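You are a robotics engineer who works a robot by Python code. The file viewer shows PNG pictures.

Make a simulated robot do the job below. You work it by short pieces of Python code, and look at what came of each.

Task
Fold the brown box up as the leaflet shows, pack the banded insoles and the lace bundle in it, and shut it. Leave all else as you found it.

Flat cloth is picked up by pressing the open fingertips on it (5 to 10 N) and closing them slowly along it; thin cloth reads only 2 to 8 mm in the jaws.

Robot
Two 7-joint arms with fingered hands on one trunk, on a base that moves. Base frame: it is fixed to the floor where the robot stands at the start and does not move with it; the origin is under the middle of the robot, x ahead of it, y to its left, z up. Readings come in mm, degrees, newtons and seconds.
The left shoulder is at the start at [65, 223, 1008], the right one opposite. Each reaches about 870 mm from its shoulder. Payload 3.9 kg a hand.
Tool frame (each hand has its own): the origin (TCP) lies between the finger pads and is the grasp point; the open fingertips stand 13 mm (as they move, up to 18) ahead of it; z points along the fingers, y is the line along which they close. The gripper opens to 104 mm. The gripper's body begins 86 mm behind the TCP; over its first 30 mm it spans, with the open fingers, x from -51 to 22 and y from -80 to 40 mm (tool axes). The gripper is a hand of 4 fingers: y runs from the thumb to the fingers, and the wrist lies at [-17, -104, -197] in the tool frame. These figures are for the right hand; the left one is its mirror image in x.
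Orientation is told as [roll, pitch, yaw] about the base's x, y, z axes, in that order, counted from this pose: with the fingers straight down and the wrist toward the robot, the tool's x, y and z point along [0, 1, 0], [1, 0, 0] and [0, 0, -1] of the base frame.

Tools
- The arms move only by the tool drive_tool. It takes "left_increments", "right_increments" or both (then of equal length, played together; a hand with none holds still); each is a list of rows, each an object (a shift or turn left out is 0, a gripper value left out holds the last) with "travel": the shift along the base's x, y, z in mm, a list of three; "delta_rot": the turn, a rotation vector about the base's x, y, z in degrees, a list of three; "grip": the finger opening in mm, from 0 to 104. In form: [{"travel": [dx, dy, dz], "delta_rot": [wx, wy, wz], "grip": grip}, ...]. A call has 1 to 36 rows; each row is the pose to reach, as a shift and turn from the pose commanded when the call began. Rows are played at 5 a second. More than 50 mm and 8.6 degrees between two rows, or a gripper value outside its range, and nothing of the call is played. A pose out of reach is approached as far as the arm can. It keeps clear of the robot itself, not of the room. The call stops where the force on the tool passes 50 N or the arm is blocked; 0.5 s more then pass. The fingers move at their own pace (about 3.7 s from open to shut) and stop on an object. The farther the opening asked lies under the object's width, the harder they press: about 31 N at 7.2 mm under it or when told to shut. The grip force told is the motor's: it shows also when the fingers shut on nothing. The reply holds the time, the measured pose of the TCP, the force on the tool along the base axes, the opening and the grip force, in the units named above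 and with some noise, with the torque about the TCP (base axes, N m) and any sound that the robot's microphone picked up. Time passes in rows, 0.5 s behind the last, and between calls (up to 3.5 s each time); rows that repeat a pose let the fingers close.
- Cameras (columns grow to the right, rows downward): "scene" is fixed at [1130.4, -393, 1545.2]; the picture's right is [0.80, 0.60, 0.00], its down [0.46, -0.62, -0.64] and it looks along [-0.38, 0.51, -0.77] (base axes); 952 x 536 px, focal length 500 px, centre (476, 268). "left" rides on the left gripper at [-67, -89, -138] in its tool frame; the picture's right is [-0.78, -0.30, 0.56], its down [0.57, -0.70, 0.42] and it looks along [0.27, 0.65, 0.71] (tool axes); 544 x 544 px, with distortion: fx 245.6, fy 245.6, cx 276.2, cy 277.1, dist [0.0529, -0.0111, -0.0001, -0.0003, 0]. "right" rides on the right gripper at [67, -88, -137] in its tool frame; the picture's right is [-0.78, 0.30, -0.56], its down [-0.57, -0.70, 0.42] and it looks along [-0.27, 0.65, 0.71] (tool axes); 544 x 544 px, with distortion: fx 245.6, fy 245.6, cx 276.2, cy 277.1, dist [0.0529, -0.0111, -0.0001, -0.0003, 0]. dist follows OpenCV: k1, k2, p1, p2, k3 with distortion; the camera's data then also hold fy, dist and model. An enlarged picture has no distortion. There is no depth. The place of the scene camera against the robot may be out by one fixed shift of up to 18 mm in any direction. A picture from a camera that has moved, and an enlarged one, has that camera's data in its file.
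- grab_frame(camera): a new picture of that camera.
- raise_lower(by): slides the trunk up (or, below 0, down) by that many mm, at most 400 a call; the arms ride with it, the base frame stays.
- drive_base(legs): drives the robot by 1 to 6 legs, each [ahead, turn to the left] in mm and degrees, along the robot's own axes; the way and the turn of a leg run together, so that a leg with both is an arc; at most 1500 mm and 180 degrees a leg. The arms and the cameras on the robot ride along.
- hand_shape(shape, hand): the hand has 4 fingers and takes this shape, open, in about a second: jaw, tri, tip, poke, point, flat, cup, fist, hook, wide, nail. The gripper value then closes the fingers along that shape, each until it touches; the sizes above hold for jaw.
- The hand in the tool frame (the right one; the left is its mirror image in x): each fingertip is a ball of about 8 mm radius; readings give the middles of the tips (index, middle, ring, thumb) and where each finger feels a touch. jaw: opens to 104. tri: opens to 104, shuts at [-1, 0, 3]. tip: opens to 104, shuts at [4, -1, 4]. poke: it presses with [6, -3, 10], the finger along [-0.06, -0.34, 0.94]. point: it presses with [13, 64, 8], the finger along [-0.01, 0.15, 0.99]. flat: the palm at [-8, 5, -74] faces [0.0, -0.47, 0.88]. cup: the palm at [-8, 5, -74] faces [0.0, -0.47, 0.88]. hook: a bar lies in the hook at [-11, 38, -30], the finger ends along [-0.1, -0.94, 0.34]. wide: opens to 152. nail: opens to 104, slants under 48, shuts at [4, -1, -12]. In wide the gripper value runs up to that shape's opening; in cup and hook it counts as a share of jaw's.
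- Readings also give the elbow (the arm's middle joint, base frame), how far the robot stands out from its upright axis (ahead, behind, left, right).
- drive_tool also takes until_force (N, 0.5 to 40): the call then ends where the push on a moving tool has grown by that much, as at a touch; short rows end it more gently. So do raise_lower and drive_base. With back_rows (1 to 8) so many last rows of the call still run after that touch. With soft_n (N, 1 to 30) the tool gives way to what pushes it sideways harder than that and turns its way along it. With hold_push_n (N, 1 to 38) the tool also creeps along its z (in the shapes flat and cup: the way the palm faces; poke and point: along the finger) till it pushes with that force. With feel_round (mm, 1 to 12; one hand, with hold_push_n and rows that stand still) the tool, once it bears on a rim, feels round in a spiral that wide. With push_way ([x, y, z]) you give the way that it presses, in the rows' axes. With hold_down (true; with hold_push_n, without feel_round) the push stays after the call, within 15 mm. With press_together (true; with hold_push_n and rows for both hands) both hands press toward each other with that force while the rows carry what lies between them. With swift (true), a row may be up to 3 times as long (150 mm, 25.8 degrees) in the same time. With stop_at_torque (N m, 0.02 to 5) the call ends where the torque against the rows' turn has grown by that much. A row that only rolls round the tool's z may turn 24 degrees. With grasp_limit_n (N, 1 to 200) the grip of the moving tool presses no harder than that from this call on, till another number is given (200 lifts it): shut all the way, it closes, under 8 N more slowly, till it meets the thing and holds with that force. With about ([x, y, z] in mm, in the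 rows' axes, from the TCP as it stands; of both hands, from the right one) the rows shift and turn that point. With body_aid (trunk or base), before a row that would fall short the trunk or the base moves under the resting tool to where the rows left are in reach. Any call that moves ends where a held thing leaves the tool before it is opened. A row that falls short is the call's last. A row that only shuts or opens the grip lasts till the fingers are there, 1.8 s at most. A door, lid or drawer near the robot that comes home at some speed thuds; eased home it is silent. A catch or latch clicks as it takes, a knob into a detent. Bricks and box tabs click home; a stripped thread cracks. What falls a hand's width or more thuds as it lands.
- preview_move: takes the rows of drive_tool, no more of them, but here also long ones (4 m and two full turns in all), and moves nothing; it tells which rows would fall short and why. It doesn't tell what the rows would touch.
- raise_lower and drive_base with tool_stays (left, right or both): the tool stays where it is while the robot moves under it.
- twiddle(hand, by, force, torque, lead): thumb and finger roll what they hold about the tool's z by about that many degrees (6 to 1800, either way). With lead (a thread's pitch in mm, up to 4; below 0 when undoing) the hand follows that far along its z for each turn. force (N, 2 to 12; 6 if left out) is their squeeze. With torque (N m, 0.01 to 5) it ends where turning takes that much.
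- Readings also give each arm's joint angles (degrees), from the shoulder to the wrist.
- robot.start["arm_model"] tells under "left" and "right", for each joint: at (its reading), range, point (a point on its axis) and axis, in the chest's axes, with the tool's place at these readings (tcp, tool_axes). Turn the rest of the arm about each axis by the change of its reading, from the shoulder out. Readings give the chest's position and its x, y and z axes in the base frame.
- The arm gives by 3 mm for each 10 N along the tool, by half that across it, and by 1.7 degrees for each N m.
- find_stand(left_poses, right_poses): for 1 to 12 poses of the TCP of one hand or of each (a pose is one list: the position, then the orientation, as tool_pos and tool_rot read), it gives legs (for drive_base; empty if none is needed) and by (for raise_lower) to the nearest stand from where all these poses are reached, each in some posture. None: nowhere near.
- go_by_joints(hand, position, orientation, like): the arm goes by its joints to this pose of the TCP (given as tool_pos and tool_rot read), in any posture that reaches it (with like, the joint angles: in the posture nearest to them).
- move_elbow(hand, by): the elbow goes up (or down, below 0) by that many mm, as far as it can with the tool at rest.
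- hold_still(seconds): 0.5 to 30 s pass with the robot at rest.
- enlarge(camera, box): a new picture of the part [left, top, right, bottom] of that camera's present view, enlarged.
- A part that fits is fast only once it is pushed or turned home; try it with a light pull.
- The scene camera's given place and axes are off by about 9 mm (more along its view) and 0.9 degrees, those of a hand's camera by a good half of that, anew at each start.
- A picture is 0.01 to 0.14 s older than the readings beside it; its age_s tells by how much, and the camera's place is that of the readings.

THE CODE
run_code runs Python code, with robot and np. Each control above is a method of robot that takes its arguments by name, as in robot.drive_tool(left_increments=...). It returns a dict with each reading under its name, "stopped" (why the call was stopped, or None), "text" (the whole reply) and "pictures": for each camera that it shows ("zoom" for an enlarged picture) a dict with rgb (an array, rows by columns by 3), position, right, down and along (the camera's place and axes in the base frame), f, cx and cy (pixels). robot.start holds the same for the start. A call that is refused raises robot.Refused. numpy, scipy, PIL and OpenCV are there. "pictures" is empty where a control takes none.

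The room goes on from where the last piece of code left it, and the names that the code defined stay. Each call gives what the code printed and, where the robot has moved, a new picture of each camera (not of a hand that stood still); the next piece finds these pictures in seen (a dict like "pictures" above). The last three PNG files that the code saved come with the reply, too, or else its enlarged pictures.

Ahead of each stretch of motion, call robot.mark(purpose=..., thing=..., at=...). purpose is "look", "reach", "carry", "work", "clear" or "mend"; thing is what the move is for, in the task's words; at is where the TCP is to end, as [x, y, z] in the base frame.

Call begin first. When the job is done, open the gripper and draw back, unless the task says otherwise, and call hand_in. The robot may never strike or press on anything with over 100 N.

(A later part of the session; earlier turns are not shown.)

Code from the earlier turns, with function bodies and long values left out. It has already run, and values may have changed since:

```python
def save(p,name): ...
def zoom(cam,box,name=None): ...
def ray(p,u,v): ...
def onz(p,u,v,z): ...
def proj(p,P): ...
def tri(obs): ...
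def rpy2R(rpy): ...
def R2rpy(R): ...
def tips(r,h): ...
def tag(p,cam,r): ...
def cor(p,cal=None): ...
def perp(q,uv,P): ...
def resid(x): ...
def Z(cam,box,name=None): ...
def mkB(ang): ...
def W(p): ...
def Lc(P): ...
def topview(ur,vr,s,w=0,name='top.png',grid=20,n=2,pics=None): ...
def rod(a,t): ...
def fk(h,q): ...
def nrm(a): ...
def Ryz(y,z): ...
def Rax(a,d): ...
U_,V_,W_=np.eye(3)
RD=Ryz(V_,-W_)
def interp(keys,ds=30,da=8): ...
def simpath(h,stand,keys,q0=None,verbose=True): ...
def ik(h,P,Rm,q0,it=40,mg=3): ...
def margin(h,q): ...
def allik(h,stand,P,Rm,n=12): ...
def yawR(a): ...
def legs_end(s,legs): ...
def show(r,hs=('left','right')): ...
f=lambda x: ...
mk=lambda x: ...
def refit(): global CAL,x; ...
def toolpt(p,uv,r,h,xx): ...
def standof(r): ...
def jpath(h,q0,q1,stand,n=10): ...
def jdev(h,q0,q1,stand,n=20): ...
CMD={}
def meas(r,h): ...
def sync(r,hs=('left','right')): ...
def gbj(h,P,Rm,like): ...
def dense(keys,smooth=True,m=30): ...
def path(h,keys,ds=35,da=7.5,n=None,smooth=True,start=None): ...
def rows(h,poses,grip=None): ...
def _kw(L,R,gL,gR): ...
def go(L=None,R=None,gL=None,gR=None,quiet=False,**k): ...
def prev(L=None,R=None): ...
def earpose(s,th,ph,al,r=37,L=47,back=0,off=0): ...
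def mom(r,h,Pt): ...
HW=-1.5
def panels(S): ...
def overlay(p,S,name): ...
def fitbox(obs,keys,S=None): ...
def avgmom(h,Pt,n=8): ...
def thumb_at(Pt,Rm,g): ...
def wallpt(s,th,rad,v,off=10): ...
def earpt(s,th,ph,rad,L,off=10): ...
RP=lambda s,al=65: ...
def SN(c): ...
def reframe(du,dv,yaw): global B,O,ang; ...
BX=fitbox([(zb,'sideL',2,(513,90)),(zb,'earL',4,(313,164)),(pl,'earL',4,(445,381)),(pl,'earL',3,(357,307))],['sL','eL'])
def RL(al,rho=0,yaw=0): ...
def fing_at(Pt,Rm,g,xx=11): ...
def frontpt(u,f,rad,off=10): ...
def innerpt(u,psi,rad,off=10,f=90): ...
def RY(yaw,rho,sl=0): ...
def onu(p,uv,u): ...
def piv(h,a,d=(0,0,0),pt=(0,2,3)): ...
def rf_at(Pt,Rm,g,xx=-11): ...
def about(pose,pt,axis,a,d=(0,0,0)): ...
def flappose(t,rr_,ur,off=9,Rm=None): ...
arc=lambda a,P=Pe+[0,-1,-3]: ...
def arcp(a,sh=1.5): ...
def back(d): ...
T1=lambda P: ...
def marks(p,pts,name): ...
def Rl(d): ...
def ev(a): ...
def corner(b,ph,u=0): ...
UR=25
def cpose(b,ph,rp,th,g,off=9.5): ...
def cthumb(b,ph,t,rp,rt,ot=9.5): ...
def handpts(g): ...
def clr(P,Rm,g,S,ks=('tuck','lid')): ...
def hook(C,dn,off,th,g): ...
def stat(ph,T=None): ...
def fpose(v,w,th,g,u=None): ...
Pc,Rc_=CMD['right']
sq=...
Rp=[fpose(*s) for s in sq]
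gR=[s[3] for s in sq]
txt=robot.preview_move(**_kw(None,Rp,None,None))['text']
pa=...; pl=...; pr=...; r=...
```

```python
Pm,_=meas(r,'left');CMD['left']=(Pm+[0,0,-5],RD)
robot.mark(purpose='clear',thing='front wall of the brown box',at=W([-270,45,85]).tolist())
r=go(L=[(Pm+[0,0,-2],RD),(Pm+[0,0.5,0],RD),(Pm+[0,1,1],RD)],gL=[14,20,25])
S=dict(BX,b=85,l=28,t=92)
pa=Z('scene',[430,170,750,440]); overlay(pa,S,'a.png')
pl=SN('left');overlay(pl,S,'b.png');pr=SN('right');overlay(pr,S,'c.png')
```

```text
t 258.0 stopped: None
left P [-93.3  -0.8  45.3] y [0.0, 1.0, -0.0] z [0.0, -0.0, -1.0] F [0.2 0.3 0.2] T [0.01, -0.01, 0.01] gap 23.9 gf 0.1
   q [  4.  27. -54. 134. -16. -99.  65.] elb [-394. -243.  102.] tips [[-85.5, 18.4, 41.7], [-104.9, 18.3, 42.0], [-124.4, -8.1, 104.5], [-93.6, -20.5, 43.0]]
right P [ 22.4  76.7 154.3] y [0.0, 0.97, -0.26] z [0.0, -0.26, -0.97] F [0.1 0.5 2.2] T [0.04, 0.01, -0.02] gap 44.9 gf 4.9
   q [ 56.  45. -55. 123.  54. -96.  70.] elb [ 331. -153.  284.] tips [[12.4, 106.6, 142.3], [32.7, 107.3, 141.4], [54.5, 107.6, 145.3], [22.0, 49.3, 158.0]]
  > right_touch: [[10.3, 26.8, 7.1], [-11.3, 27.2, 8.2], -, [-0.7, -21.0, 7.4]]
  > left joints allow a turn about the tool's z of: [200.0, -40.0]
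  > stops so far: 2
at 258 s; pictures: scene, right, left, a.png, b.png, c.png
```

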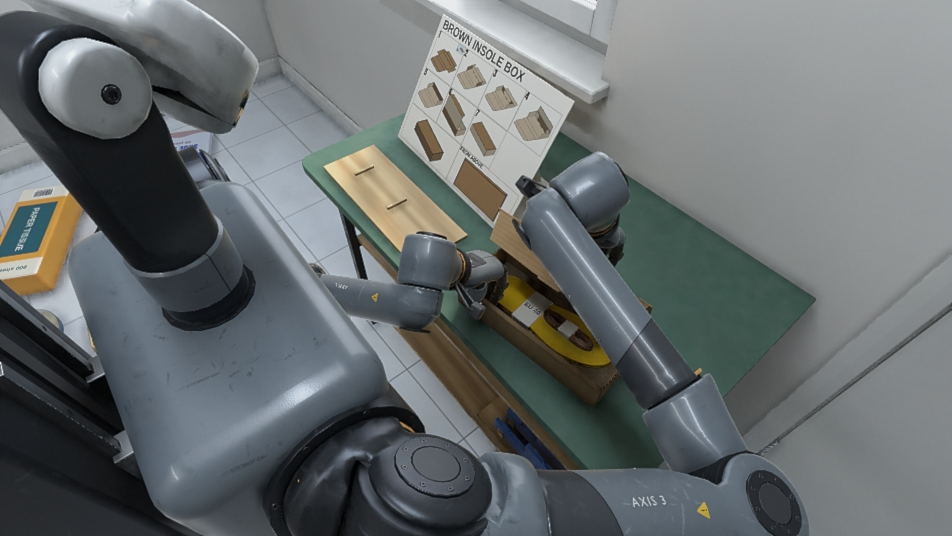

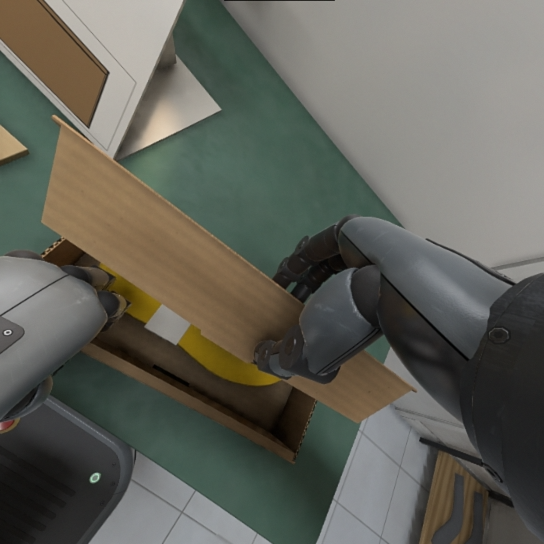

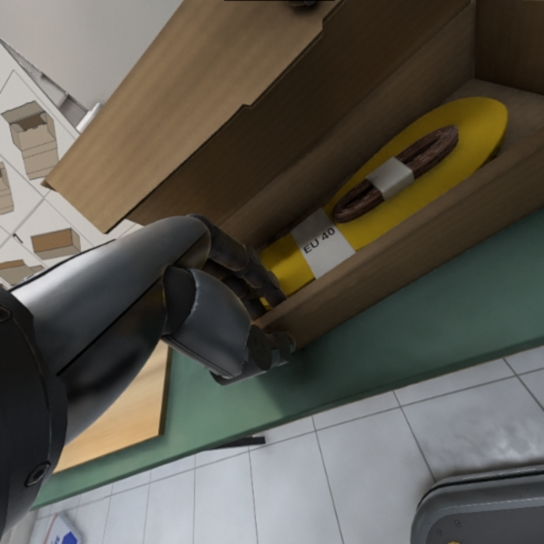

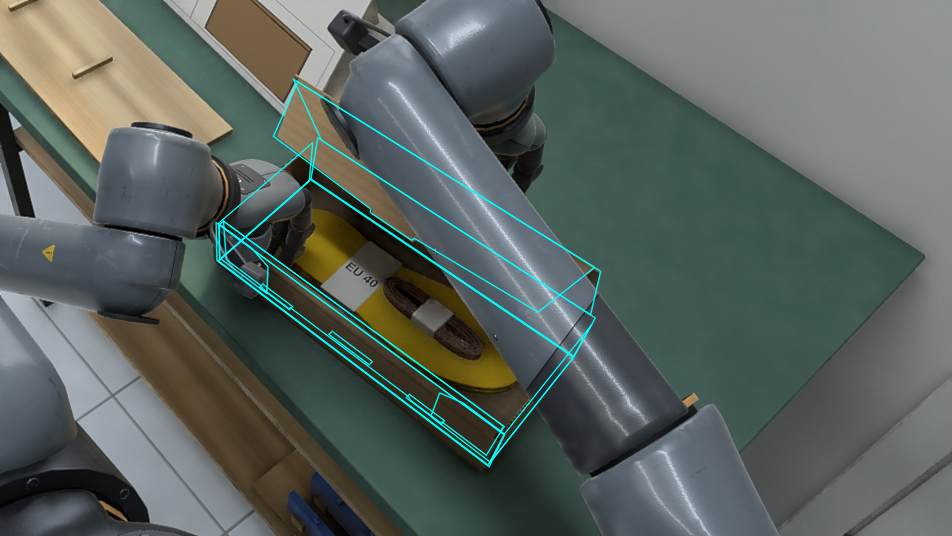

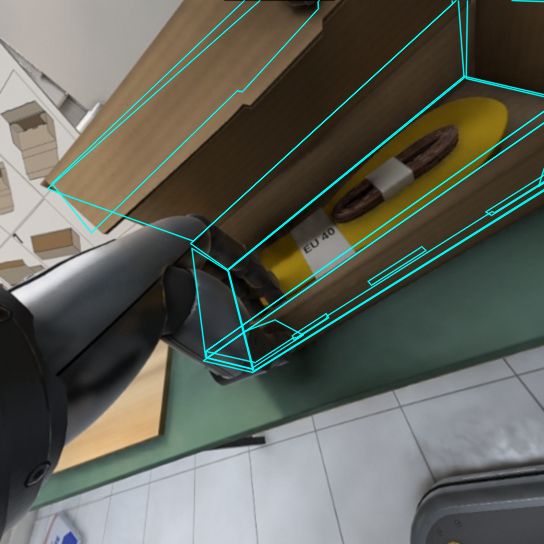

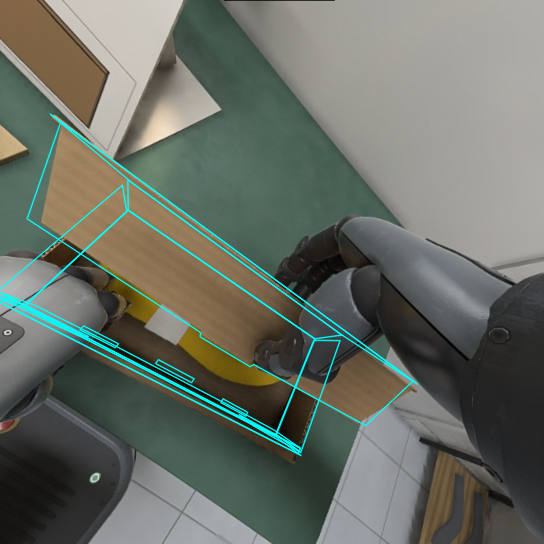

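```python
rr=robot.grab_frame(camera='right');print(rr['text'][:1500])
pa=Z('scene',[430,170,750,440]);pl=SN('left');pr=SN('right')
S=fitbox([(pa,'lid',3,(296,74)),(pa,'front',1,(485,471)),
 (pl,'tuck',7,(106,232)),(pl,'lid',3,(43,184)),(pl,'base',2,(474,78)),(pl,'tuck',5,(251,105)),
 (pr,'tuck',7,(42,221)),(pr,'lid',3,(53,116)),(pr,'tuck',2,(360,422)),(pr,'lid',2,(416,391)),(pr,'front',2,(294,463)),(pr,'tuck',5,(198,335))],['dv','b','l','t'],dict(BX,b=85,l=28,t=95))
overlay(pa,S,'a.png');overlay(pl,S,'b.png');overlay(pr,S,'c.png');print(np.round(panels(S)['tuck']))
```

```text
taken
{'dv': -8.2, 'b': 80.8, 'l': 30.6, 't': 103.1} res [-3.6  4.3 -1.9  2.4 -1.4  3.1  2.   3.9 -3.2 -0.6 -0.1  0.4 -4.6 -2.  -4.9 -2.9  0.3 -3.9  1.5 -6.5  3.4  0.8  3.2 -3.9]
[[-142.   90.  176.]
 [ 142.   90.  176.]
 [ 128.   48.  147.]
 [  22.   44.  144.]
 [  20.   42.  142.]
 [ -20.   42.  142.]
 [ -22.   44.  144.]
 [-128.   48.  147.]]
at 258 s; pictures: a.png, b.png, c.png
```

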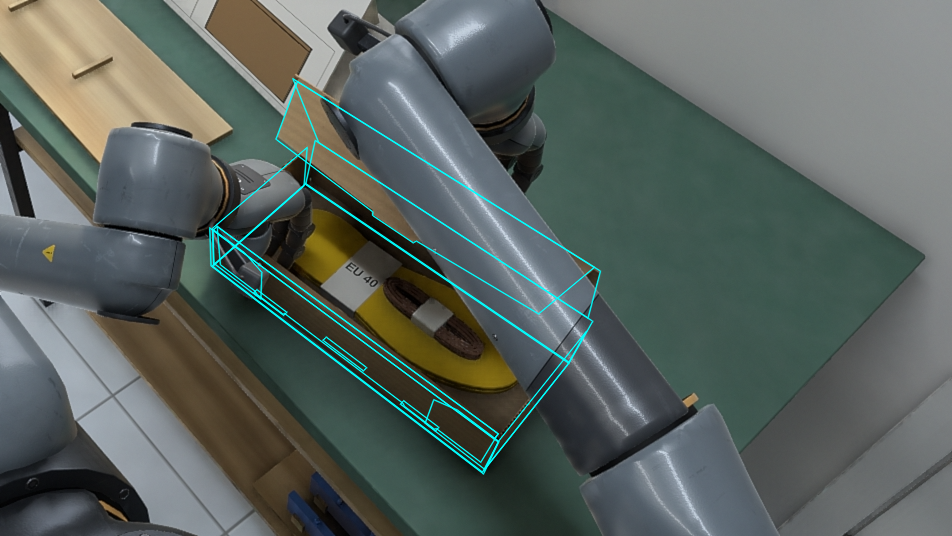

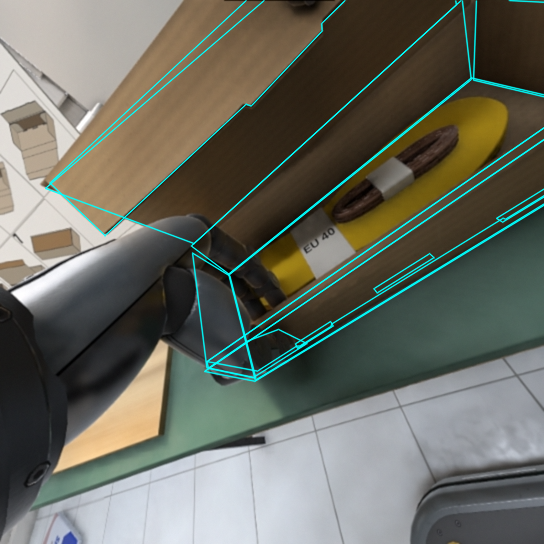

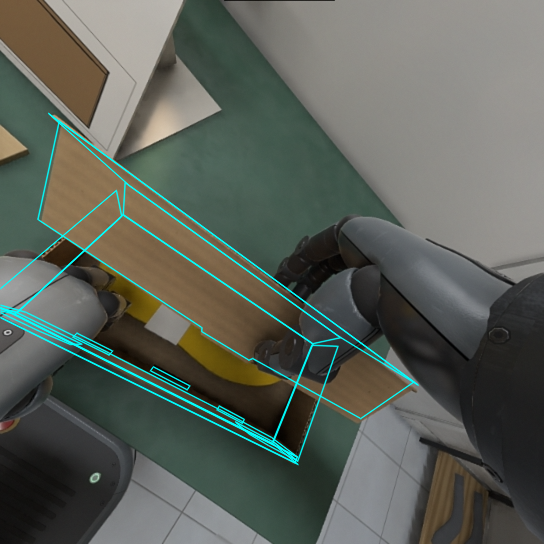

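```python
reframe(0,-7,0);BX.update(b=81,l=31,t=101)
sync(r,('left',));Pl=CMD['left'][0].copy();CMD['left']=(Pl,RD)
Lk=[(np.array([-95,1,80.]),Rax(U_,12)@RD),(np.array([-170,0,88.]),Rax(W_,10)@Rax(U_,10)@RD),(np.array([-275,55,85.]),Rax(W_,15)@Rax(U_,5)@RD)]
Lp=path('left',Lk,ds=26,da=5)
Pc,Rc_=CMD['right'];Pc=Pc.copy();H0_=np.array([0,135.5,HW])+59.2*ev(81)
def swing(d,b,lag=0):
    H=np.array([0,135.5,HW])+59.2*ev(b);P=H+Rax(U_,d)@(Pc-H0_);Rm=Rax(U_,d)@Rc_
    return about((P,Rm),P+Rm@np.array([0,30,3.7]),U_,-lag)
ds_=[0,0,0.5,1,2,3.5,6,10,14.5,19,23.5,27.5,30.5,32]
Rp=[swing(d,81-4*min((i+1)/4,1),d/32*3) for i,d in enumerate(ds_)]
for i in range(max(len(Lp),len(Rp))): print(np.round(Lp[min(i,len(Lp)-1)][0]),np.round(Rp[min(i,len(Rp)-1)][0]))
txt=robot.preview_move(**_kw(Lp,Rp,None,None))['text'];print(txt)
if 'every row is in reach' in txt:
    robot.mark(purpose='work',thing='lid and tuck flap of the brown box',at=W(Rp[-1][0]).tolist())
    r=go(L=Lp,R=Rp)
    S=dict(BX,b=77,l=67,t=99)
    pa=Z('scene',[430,190,700,440]); overlay(pa,S,'a.png')
    pl=SN('left');overlay(pl,S,'b.png');pr=SN('right');overlay(pr,S,'c.png')
```

```text
[-93.   5.  54.] [ 25.  83. 155.]
[-94.   2.  70.] [ 25.  84. 155.]
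[-95.   1.  79.] [ 25.  84. 155.]
[-112.    0.   84.] [ 25.  84. 154.]
[-136.    0.   87.] [ 25.  82. 153.]
[-160.    0.   88.] [ 25.  80. 151.]
[-184.    1.   88.] [ 25.  76. 148.]
[-207.    8.   88.] [ 25.  70. 143.]
[-228.   18.   88.] [ 25.  63. 137.]
[-248.   32.   87.] [ 25.  57. 130.]
[-266.   47.   86.] [ 25.  52. 123.]
[-275.   55.   85.] [ 25.  47. 116.]
[-275.   55.   85.] [ 25.  44. 111.]
[-275.   55.   85.] [ 25.  43. 108.]
left hand would fall short: row 7, 8, 9 (row 7: the arm would meet the robot's body; short by 3.0 mm and 0.0 degrees; another posture of the arm reaches the last pose; with body_aid the robot looks for a place from which the rows are in reach)
left fingertips at the last pose, as now bent (base frame): [[693.0, 104.0, 845.0], [674.0, 100.0, 846.0], [660.0, 66.0, 906.0], [691.0, 64.0, 844.0]]
right fingertips at the last pose, as now bent (base frame): [[978.0, 76.0, 875.0], [999.0, 75.0, 875.0], [1019.0, 71.0, 879.0], [982.0, 18.0, 862.0]]
at 258 s; pictures: scene
```

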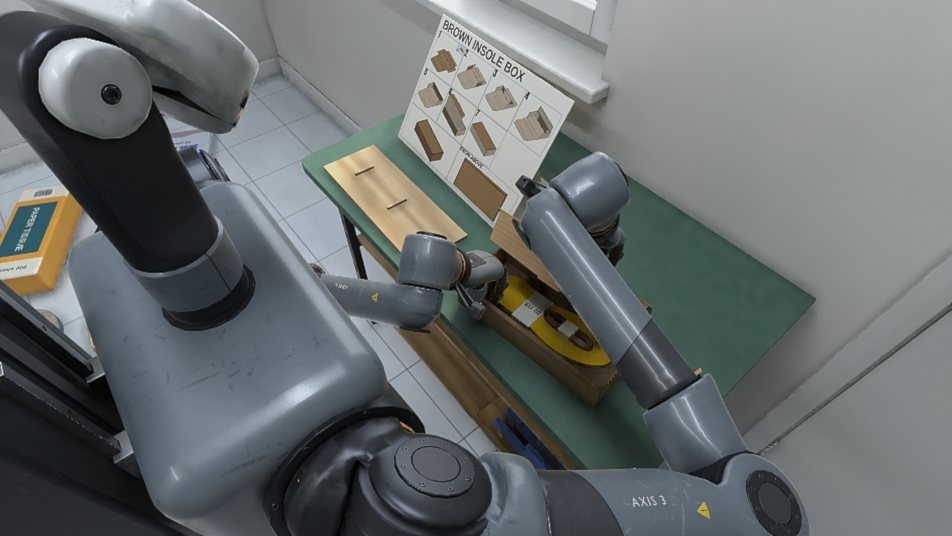

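```python
Lk=[(np.array([-95,2,80.]),Rax(U_,11)@RD),(np.array([-170,8,84.]),Rax(W_,12)@Rax(U_,6)@RD),(np.array([-275,68,85.]),Rax(W_,15)@Rax(U_,2)@RD)]
Lp=path('left',Lk,ds=26,da=5)
ds_=[0,0,0.3,0.6,1,2,3.5,6,10,14.5,19,23.5,27.5,30.5,32]
Rp=[swing(d,81-4*min((i+1)/4,1),d/32*3) for i,d in enumerate(ds_)]
txt=robot.preview_move(**_kw(Lp,Rp,None,None))['text'];print(txt)
if 'every row is in reach' in txt:
    robot.mark(purpose='work',thing='lid and tuck flap of the brown box',at=W(Rp[-1][0]).tolist())
    r=go(L=Lp,R=Rp)
    S=dict(BX,b=77,l=67,t=99)
    pa=Z('scene',[430,190,700,440]); overlay(pa,S,'a.png')
    pl=SN('left');overlay(pl,S,'b.png');pr=SN('right');overlay(pr,S,'c.png')
```

```text
every row is in reach
left fingertips at the last pose, as now bent (base frame): [[694.0, 116.0, 844.0], [675.0, 113.0, 845.0], [661.0, 82.0, 906.0], [692.0, 76.0, 845.0]]
right fingertips at the last pose, as now bent (base frame): [[978.0, 76.0, 875.0], [999.0, 75.0, 875.0], [1019.0, 71.0, 879.0], [982.0, 18.0, 862.0]]
t 261.5 stopped: None
left P [-274.8   66.3   85.1] y [-0.26, 0.96, 0.04] z [-0.0, 0.04, -1.0] F [-0.2  0.5  0.2] T [0.03, 0.0, 0.02] gap 25.4 gf 0.1
   q [-11.  22. -18. 140. -10. -95.  45.] elb [-400. -309.  100.] tips [[-271.7, 88.6, 81.9], [-290.9, 83.0, 83.1], [-301.4, 50.4, 138.5], [-269.6, 46.0, 81.6]]
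right P [ 22.2  42.2 108.4] y [-0.0, 0.97, 0.24] z [-0.0, 0.24, -0.97] F [-0.9 -1.8  4.4] T [0.07, 0.03, -0.04] gap 42.4 gf 0.7
   q [ 41.  54. -74. 139.   1. -83.  84.] elb [ 367. -220.  244.] tips [[13.0, 72.2, 112.0], [33.2, 73.2, 111.9], [54.6, 71.8, 113.9], [21.6, 15.4, 98.0]]
  > right_touch: [[10.0, 26.1, 8.3], [-11.4, 26.3, 7.8], -, [0.2, -22.7, 7.5]]
  > left joints allow a turn about the tool's z of: [270.0, -50.0]
  > right joints allow a turn about the tool's z of: [40.0, -280.0]
  > stops so far: 2
at 262 s; pictures: scene, right, left, a.png, b.png, c.png
```

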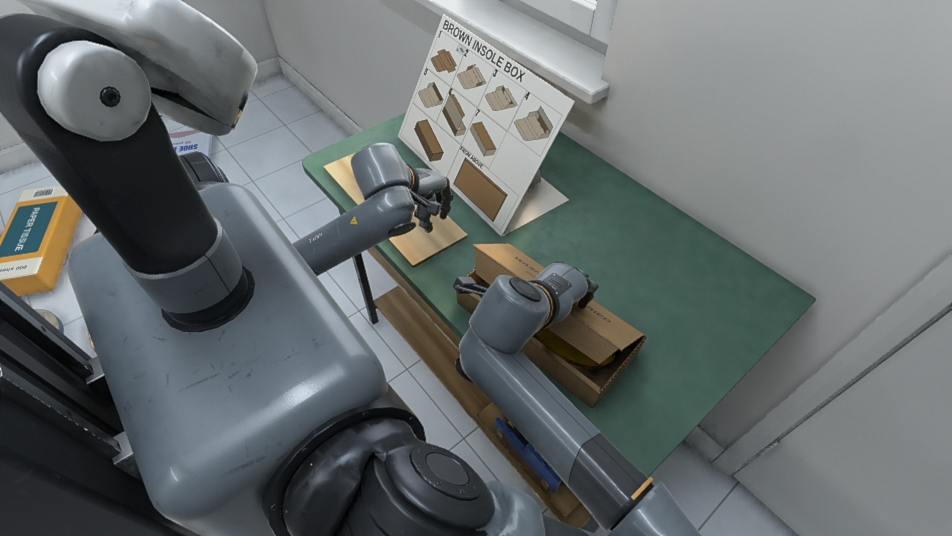

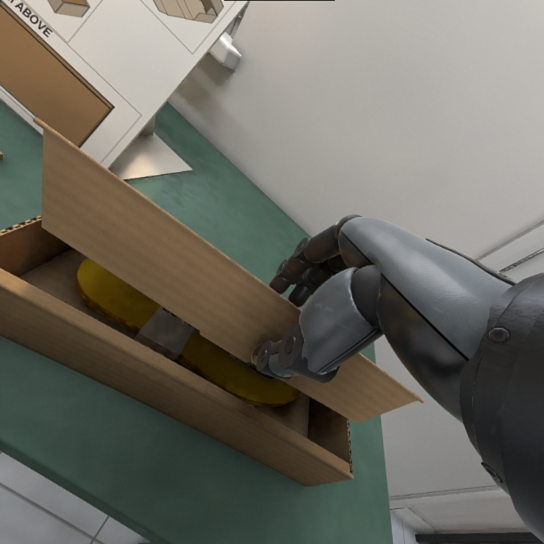

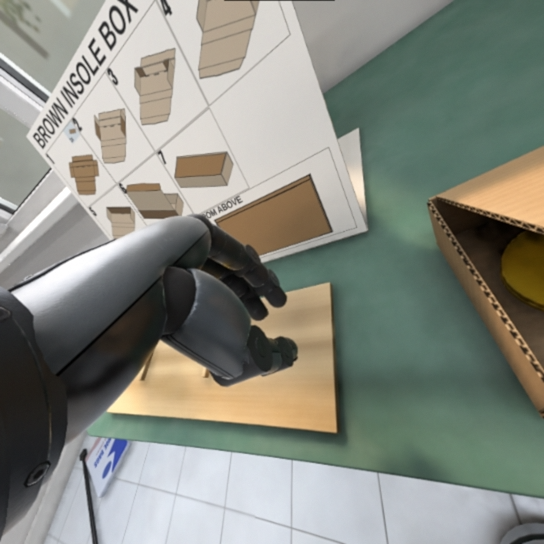

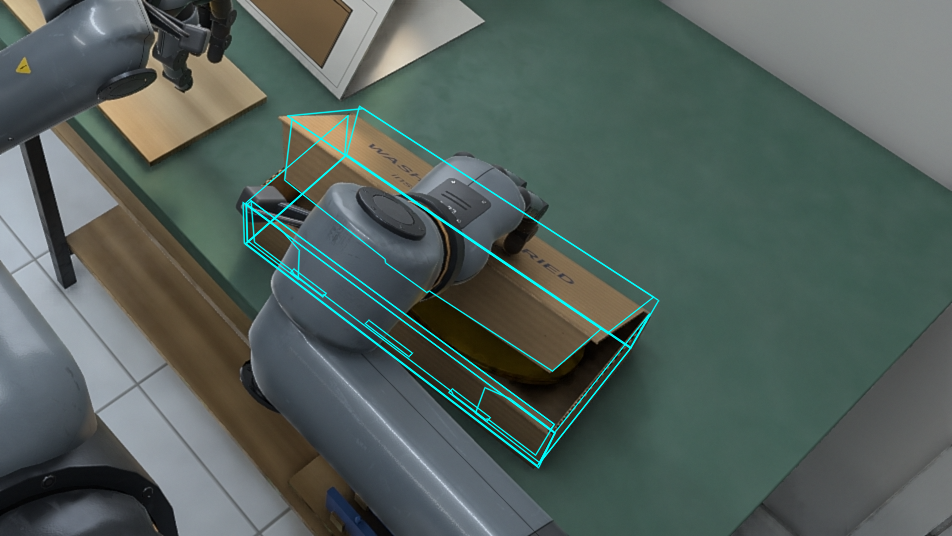

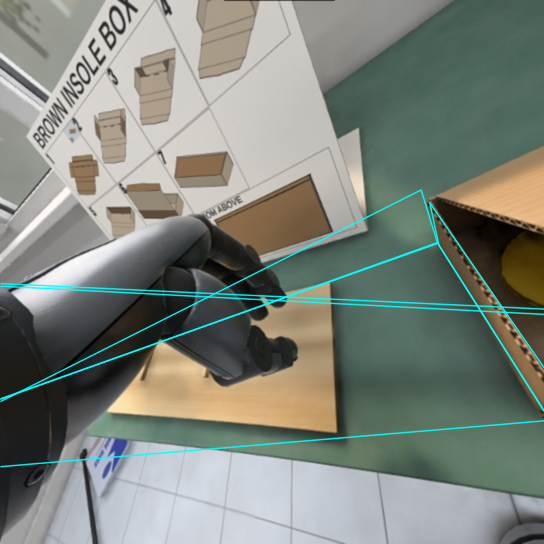

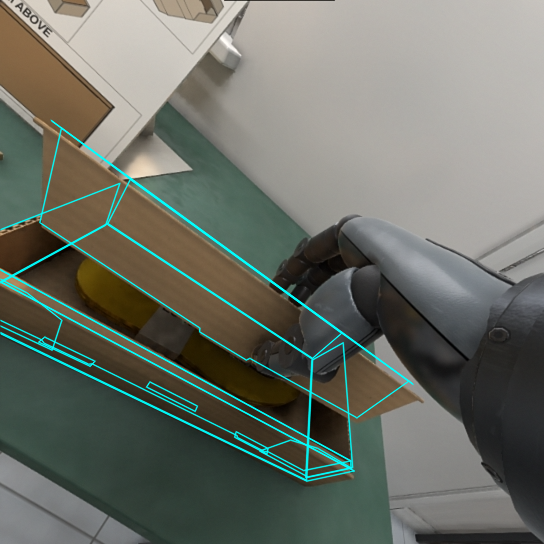

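```python
S=fitbox([(pa,'lid',3,(279,118)),(pa,'lid',2,(596,343)),(pa,'back',2,(650,311)),(pa,'front',1,(538,467)),(pa,'front',2,(554,434)),(pa,'tuck',2,(555,371)),(pa,'tuck',7,(285,178)),
 (pl,'back',3,(431,197)),
 (pr,'tuck',7,(42,227)),(pr,'lid',3,(34,119)),(pr,'tuck',2,(358,421)),(pr,'lid',2,(423,402)),(pr,'front',2,(353,477)),(pr,'front',1,(305,485)),(pr,'tuck',5,(198,335))],['du','dv','yaw','b','l','t'],dict(BX,b=88,l=55,t=110))
overlay(pa,S,'a.png');overlay(pr,S,'c.png');print(np.round(panels(S)['tuck']))
pz=Z('right',[190,280,350,440],'b.png')
Pm,Rm_=meas(r,'right');print([np.round(Pm+Rm_@np.array(t),1) for t in r['right_touch'] if t is not None and not isinstance(t,str)])
```

```text
{'du': 0.7, 'dv': -0.8, 'yaw': -0.6, 'b': 89.5, 'l': 53.6, 't': 114.0} res [-0.4  3.1  2.6  1.5  1.3  1.7 -0.8  3.  -0.7  1.7 -3.9  3.   0.5  2.7 -1.  -0.6 -0.1 -2.8 -0.8 -1.7 -1.6 -0.3 -0.8 -2.3  1.8 -2.8  1.6 -1.1  1.9 -3.2]
[[-141.   35.  134.]
 [ 143.   32.  134.]
 [ 129.   21.   85.]
 [  22.   20.   79.]
 [  21.   20.   77.]
 [ -19.   20.   77.]
 [ -21.   21.   79.]
 [-128.   23.   85.]]
[array([ 12.2,  69.6, 106.7]), array([ 33.6,  69.7, 107.2]), array([22. , 22.1, 95.6])]
at 262 s; pictures: a.png, c.png, b.png
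```

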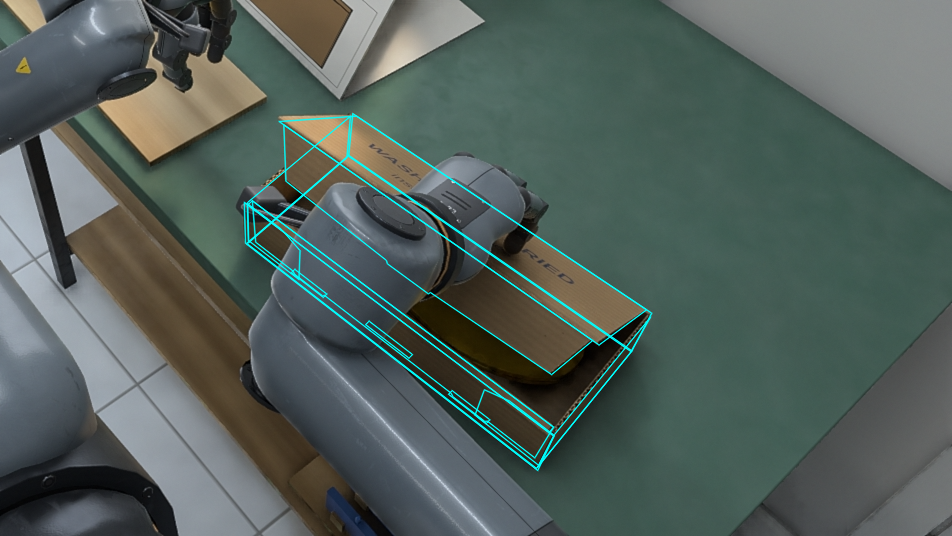

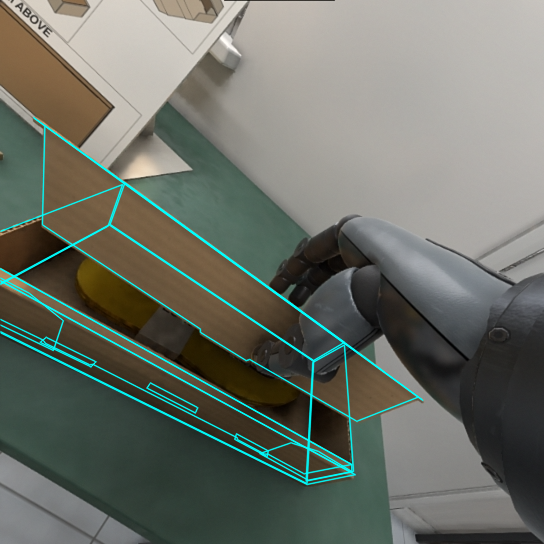

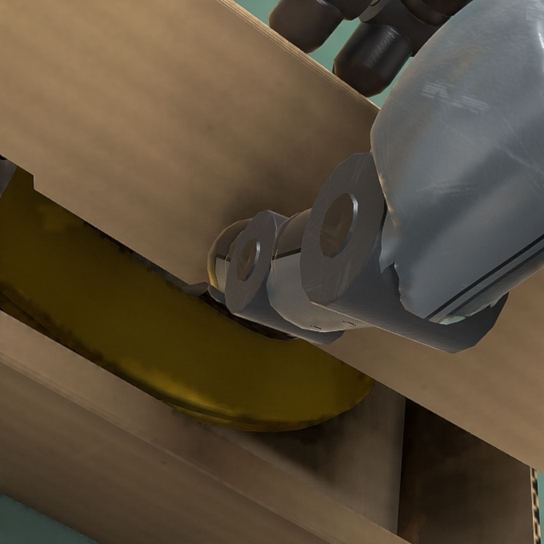

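```python
reframe(0.5,-0.5,-0.4);BX.update(b=89.5,l=53.6,t=114)
Hh=np.array([0,136,57.7]);Pc,Rc_=CMD['right'];F0=Pc+Rc_@np.array([0,43/2+7.7,3.7]);T0=Pc+Rc_@np.array([0,-43/2-8,3.2]);print(F0,T0)
def ftpose(F,T):
    d=F-T;th=np.degrees(np.arctan2(d[2],d[1]))+0.5;g=np.linalg.norm(d[1:])-15.7;return fpose(F[1],F[2],th,g,u=F[0]),g,th
rot=lambda P,d:Hh+Rax(U_,d)@(P-Hh)
Rp=[];gR=[]
for d,T in[(2.5,None),(6.5,None),(10.5,None),(14,(9,71)),(18,(6,70.5)),(22,(1.5,70.5)),(26,(-3,70.5)),(29.5,(-7,70.5)),(32,(-8.5,70.5))]:
    F=rot(F0,d);T=rot(T0,d) if T is None else np.array([F[0],*T]);p_,g,th=ftpose(F,T);Rp.append(p_);gR.append(g);print(d,np.round(F),np.round(T),round(g,1),round(th,1))
txt=robot.preview_move(**_kw(None,Rp,None,None))['text'];print(txt)
```

```text
[ 24.   72.8 111.5] [24.4 15.7 97.8]
2.5 [ 24.  70. 109.] [24. 14. 92.] 43.0 16.5
6.5 [ 24.  67. 104.] [24. 12. 84.] 43.0 20.5
10.5 [24. 64. 99.] [24. 10. 75.] 43.0 24.5
14 [24. 62. 95.] [24.  9. 71.] 42.0 24.7
18 [24. 59. 89.] [24.  6. 70.] 40.8 20.0
22 [24. 57. 84.] [24.  2. 70.] 41.6 14.0
26 [24. 56. 78.] [24. -3. 70.] 43.4 8.1
29.5 [24. 54. 73.] [24. -7. 70.] 45.8 3.2
32 [24. 54. 70.] [24. -8. 70.] 46.7 -0.1
every row is in reach
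right fingertips at the last pose, as now bent (base frame): [[975.0, 53.0, 833.0], [996.0, 52.0, 833.0], [1017.0, 49.0, 836.0], [979.0, -6.0, 834.0]]
at 262 s; pictures: scene
```

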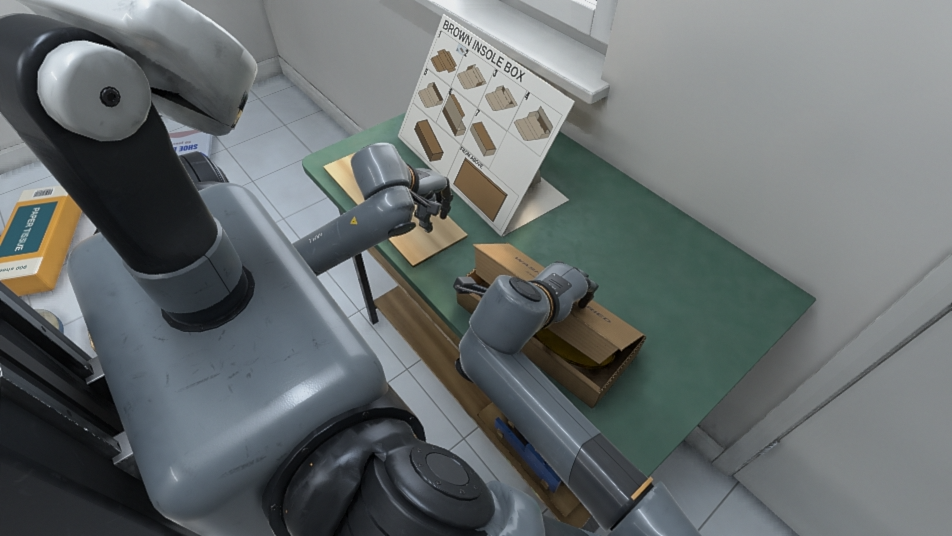

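```python
sq=[(2.5,16.5,43),(6.5,20,43),(10.5,23,43),(14,23,43),(18,18.5,43),(22,13.5,43),(26,8,43),(29.5,3,47),(32,0,47)]
Rp=[fpose(*rot(F0,d)[1:],th,g,u=F0[0]) for d,th,g in sq];gR=[s[2] for s in sq]
robot.mark(purpose='work',thing='lid and tuck flap of the brown box',at=W(Rp[-1][0]).tolist())
r=go(R=Rp,gR=gR,until_force=12)
S=dict(BX,b=89,l=86,t=94)
pa=Z('scene',[430,190,700,440]); overlay(pa,S,'a.png')
pl=Z('left',[344,180,544,480],'b.png');pr=SN('right');overlay(pr,S,'c.png')
```

```text
t 264.0 stopped: None
left P [-275.8   65.1   84.7] y [-0.27, 0.96, 0.04] z [-0.0, 0.04, -1.0] F [ 0.3 -0.5  0.2] T [-0.0, 0.01, 0.02] gap 25.4 gf 0.1
   q [-11.  22. -18. 140. -10. -94.  45.] elb [-399. -311.  100.] tips [[-272.8, 87.5, 81.5], [-292.0, 81.8, 82.7], [-302.3, 49.1, 138.1], [-270.4, 45.0, 81.2]]
right P [21.4 23.7 72.8] y [-0.0, 1.0, 0.0] z [0.0, 0.0, -1.0] F [0.  1.6 2.9] T [0.14, -0.05, 0.04] gap 46.8 gf 0.1
   q [ 41.  52. -71. 137.  17. -86.  81.] elb [ 361. -210.  241.] tips [[11.2, 54.6, 68.4], [32.6, 55.6, 68.2], [53.8, 55.1, 72.7], [20.9, -8.2, 70.2]]
  > right_touch: [[14.6, 32.6, 12.6], [-10.6, 31.7, 13.5], -, -]
  > right joints allow a turn about the tool's z of: [80.0, -260.0]
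  > stops so far: 2
at 264 s; pictures: scene, right, a.png, b.png, c.png
```

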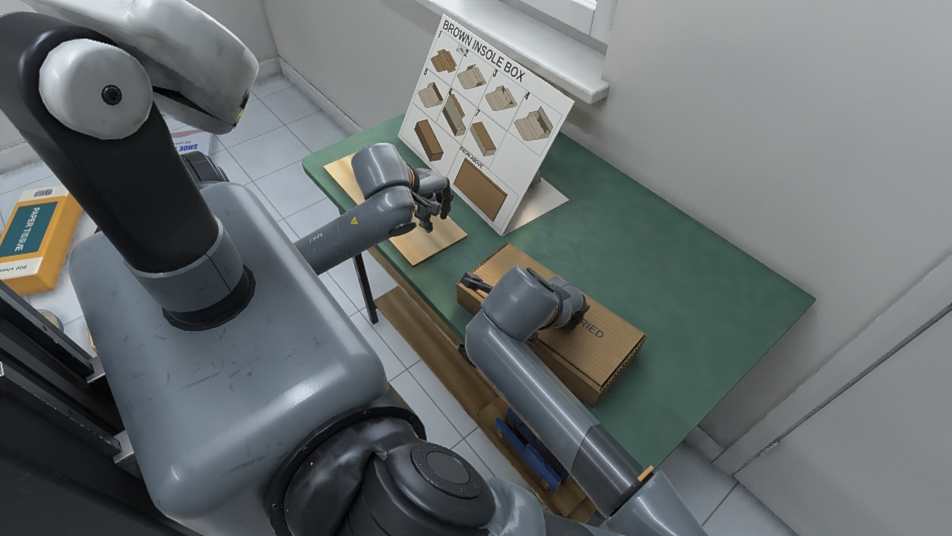

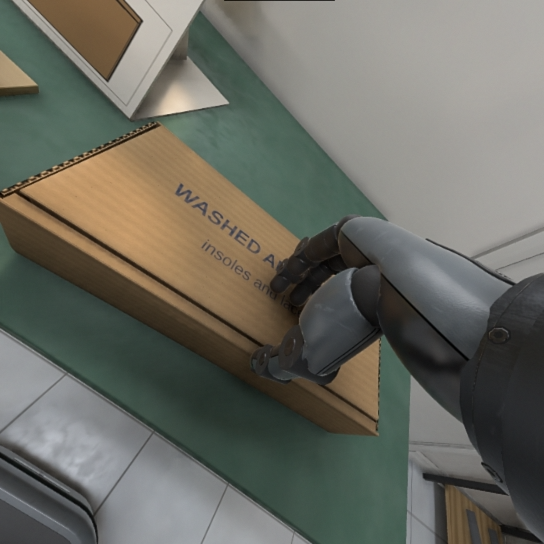

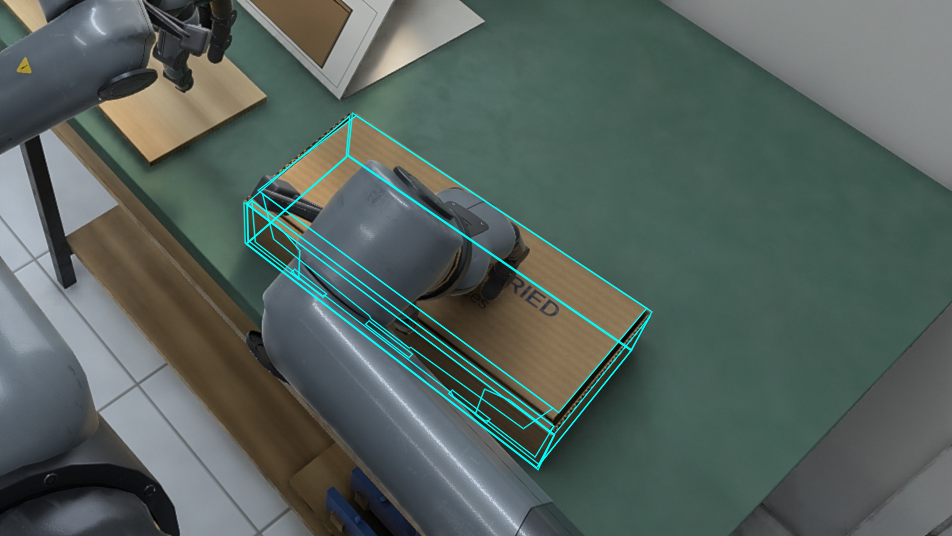

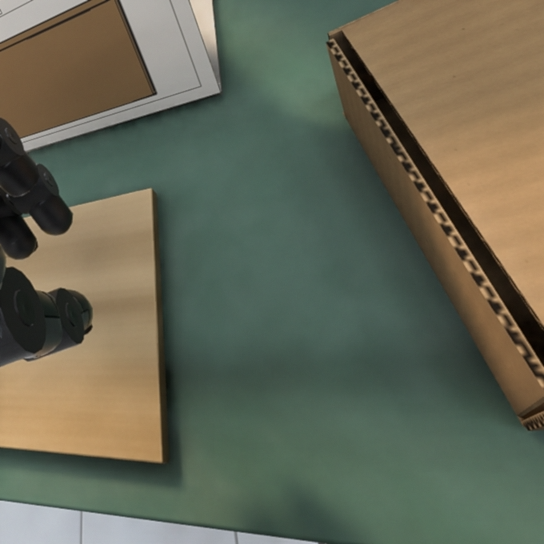

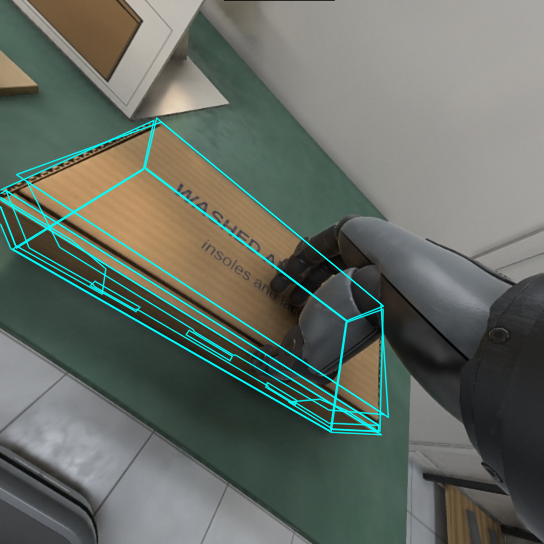

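```python
Pc,Rc_=CMD['right'];Pc=Pc.copy()
r=go(R=[(Pc+[0,0,-d],Rc_) for d in (1.5,3,4.5,6,7.5,9,10.5)],until_force=16)
pa=Z('scene',[430,190,700,440],'a.png')
pl=Z('left',[394,270,544,420],'b.png');pr=Z('right',[0,110,180,290],'c.png')
```

```text
t 265.6 stopped: None
left P [-275.6   64.3   85.2] y [-0.27, 0.96, 0.04] z [-0.0, 0.04, -1.0] F [-0.1 -1.3 -0.4] T [-0.0, 0.02, -0.03] gap 25.4 gf 0.1
   q [-11.  22. -18. 140. -10. -94.  45.] elb [-399. -311.  100.] tips [[-272.7, 86.7, 82.0], [-291.8, 81.0, 83.2], [-302.1, 48.3, 138.6], [-270.2, 44.2, 81.7]]
right P [21.8 23.9 68.5] y [-0.0, 1.0, 0.01] z [-0.01, 0.01, -1.0] F [ 1.2 -0.5 14. ] T [0.44, 0.15, 0.04] gap 46.1 gf 0.0
   q [ 41.  52. -72. 137.  15. -85.  82.] elb [ 362. -214.  240.] tips [[11.5, 54.9, 64.6], [32.6, 54.2, 65.3], [54.2, 55.4, 68.7], [21.3, -7.9, 65.5]]
  > right_touch: [[14.1, 32.0, 11.6], [-13.2, 28.1, 12.3], -, -]
  > right joints allow a turn about the tool's z of: [80.0, -260.0]
  > heard: click
  > stops so far: 2
at 266 s; pictures: scene, right, a.png, b.png, c.png
```

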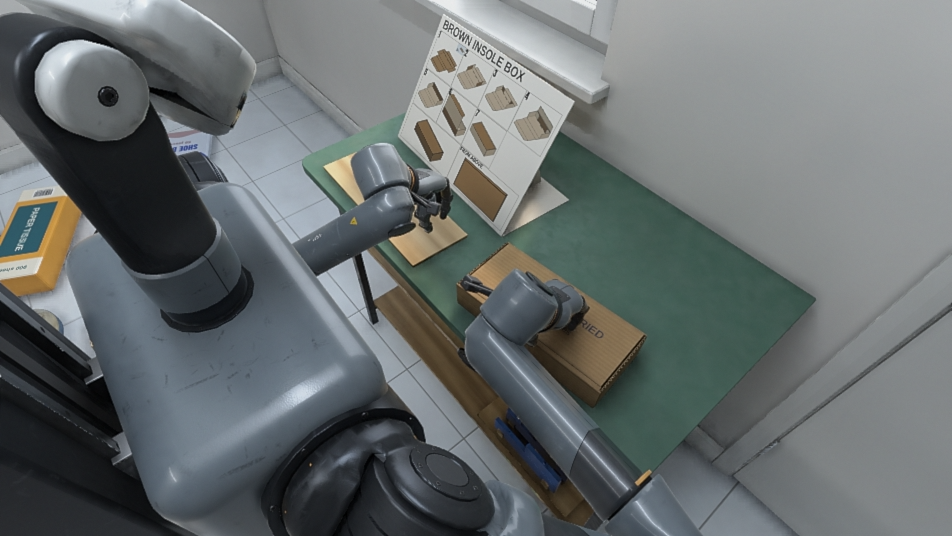

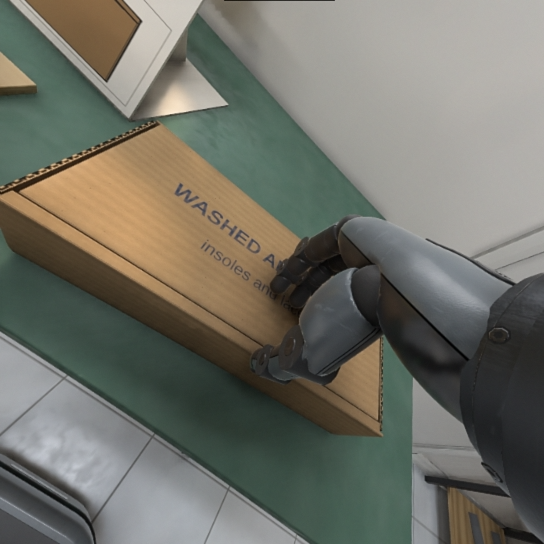

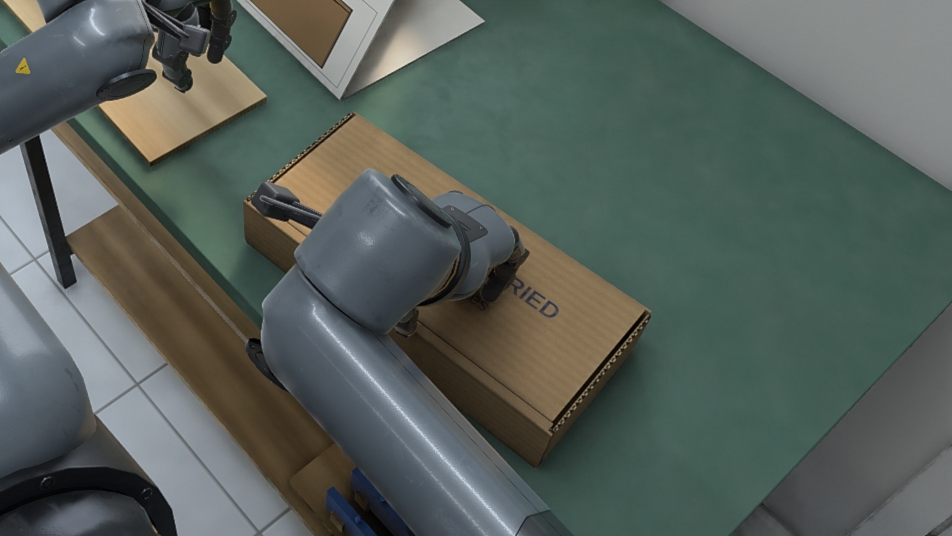

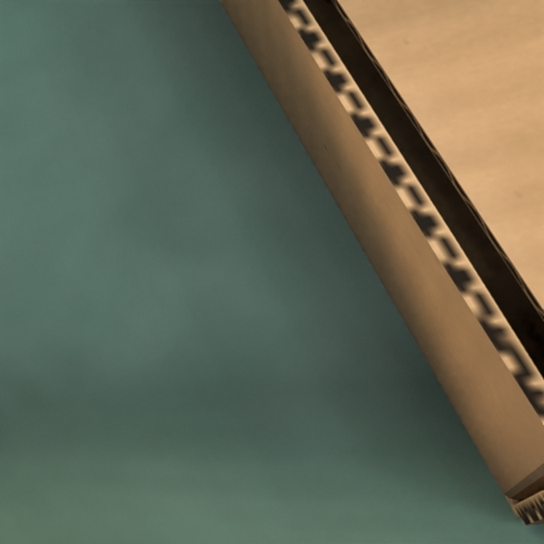

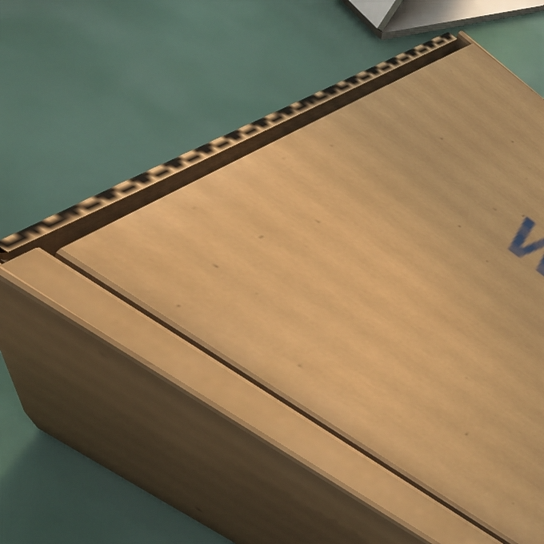

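```python
Pc,Rc_=CMD['right'];Pc=Pc.copy()
robot.mark(purpose='clear',thing='brown box',at=W([230,20,150]).tolist())
r=go(R=[(Pc+[0,0,d],Rc_) for d in (3,7,12,19,27)])
pa=Z('scene',[430,190,700,440],'a.png')
pr=Z('right',[0,130,200,330],'c.png')
Rk=path('right',[(np.array([45,25,125.]),RD),(np.array([240,25,150.]),Rax(W_,-8)@RD)],ds=30);print(robot.preview_move(**_kw(None,Rk,None,None))['text'])
```

```text
t 267.8 stopped: None
left P [-275.7   65.1   84.9] y [-0.27, 0.96, 0.04] z [-0.0, 0.04, -1.0] F [-0.3 -0.3  0.5] T [-0.01, -0.0, -0.02] gap 25.4 gf 0.1
   q [-11.  22. -18. 140. -10. -94.  45.] elb [-399. -311.  100.] tips [[-272.8, 87.5, 81.7], [-292.0, 81.8, 82.9], [-302.2, 49.1, 138.3], [-270.3, 45.0, 81.4]]
right P [23.4 21.3 90.1] y [0.0, 1.0, 0.0] z [-0.0, 0.0, -1.0] F [-0.3  0.3  1.3] T [0.02, 0.0, 0.03] gap 46.8 gf 0.1
   q [ 42.  52. -69. 139.  20. -88.  81.] elb [ 363. -208.  245.] tips [[13.3, 52.2, 85.7], [34.5, 51.8, 87.0], [56.0, 52.7, 89.9], [22.9, -10.6, 87.5]]
  > right_touch: [-, [-9.7, 29.2, 11.9], -, -]
  > right joints allow a turn about the tool's z of: [70.0, -260.0]
  > stops so far: 2
every row is in reach
right fingertips at the last pose, as now bent (base frame): [[1195.0, 35.0, 909.0], [1215.0, 30.0, 910.0], [1236.0, 25.0, 913.0], [1190.0, -28.0, 910.0]]
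at 268 s; pictures: scene, right, a.png, c.png
```

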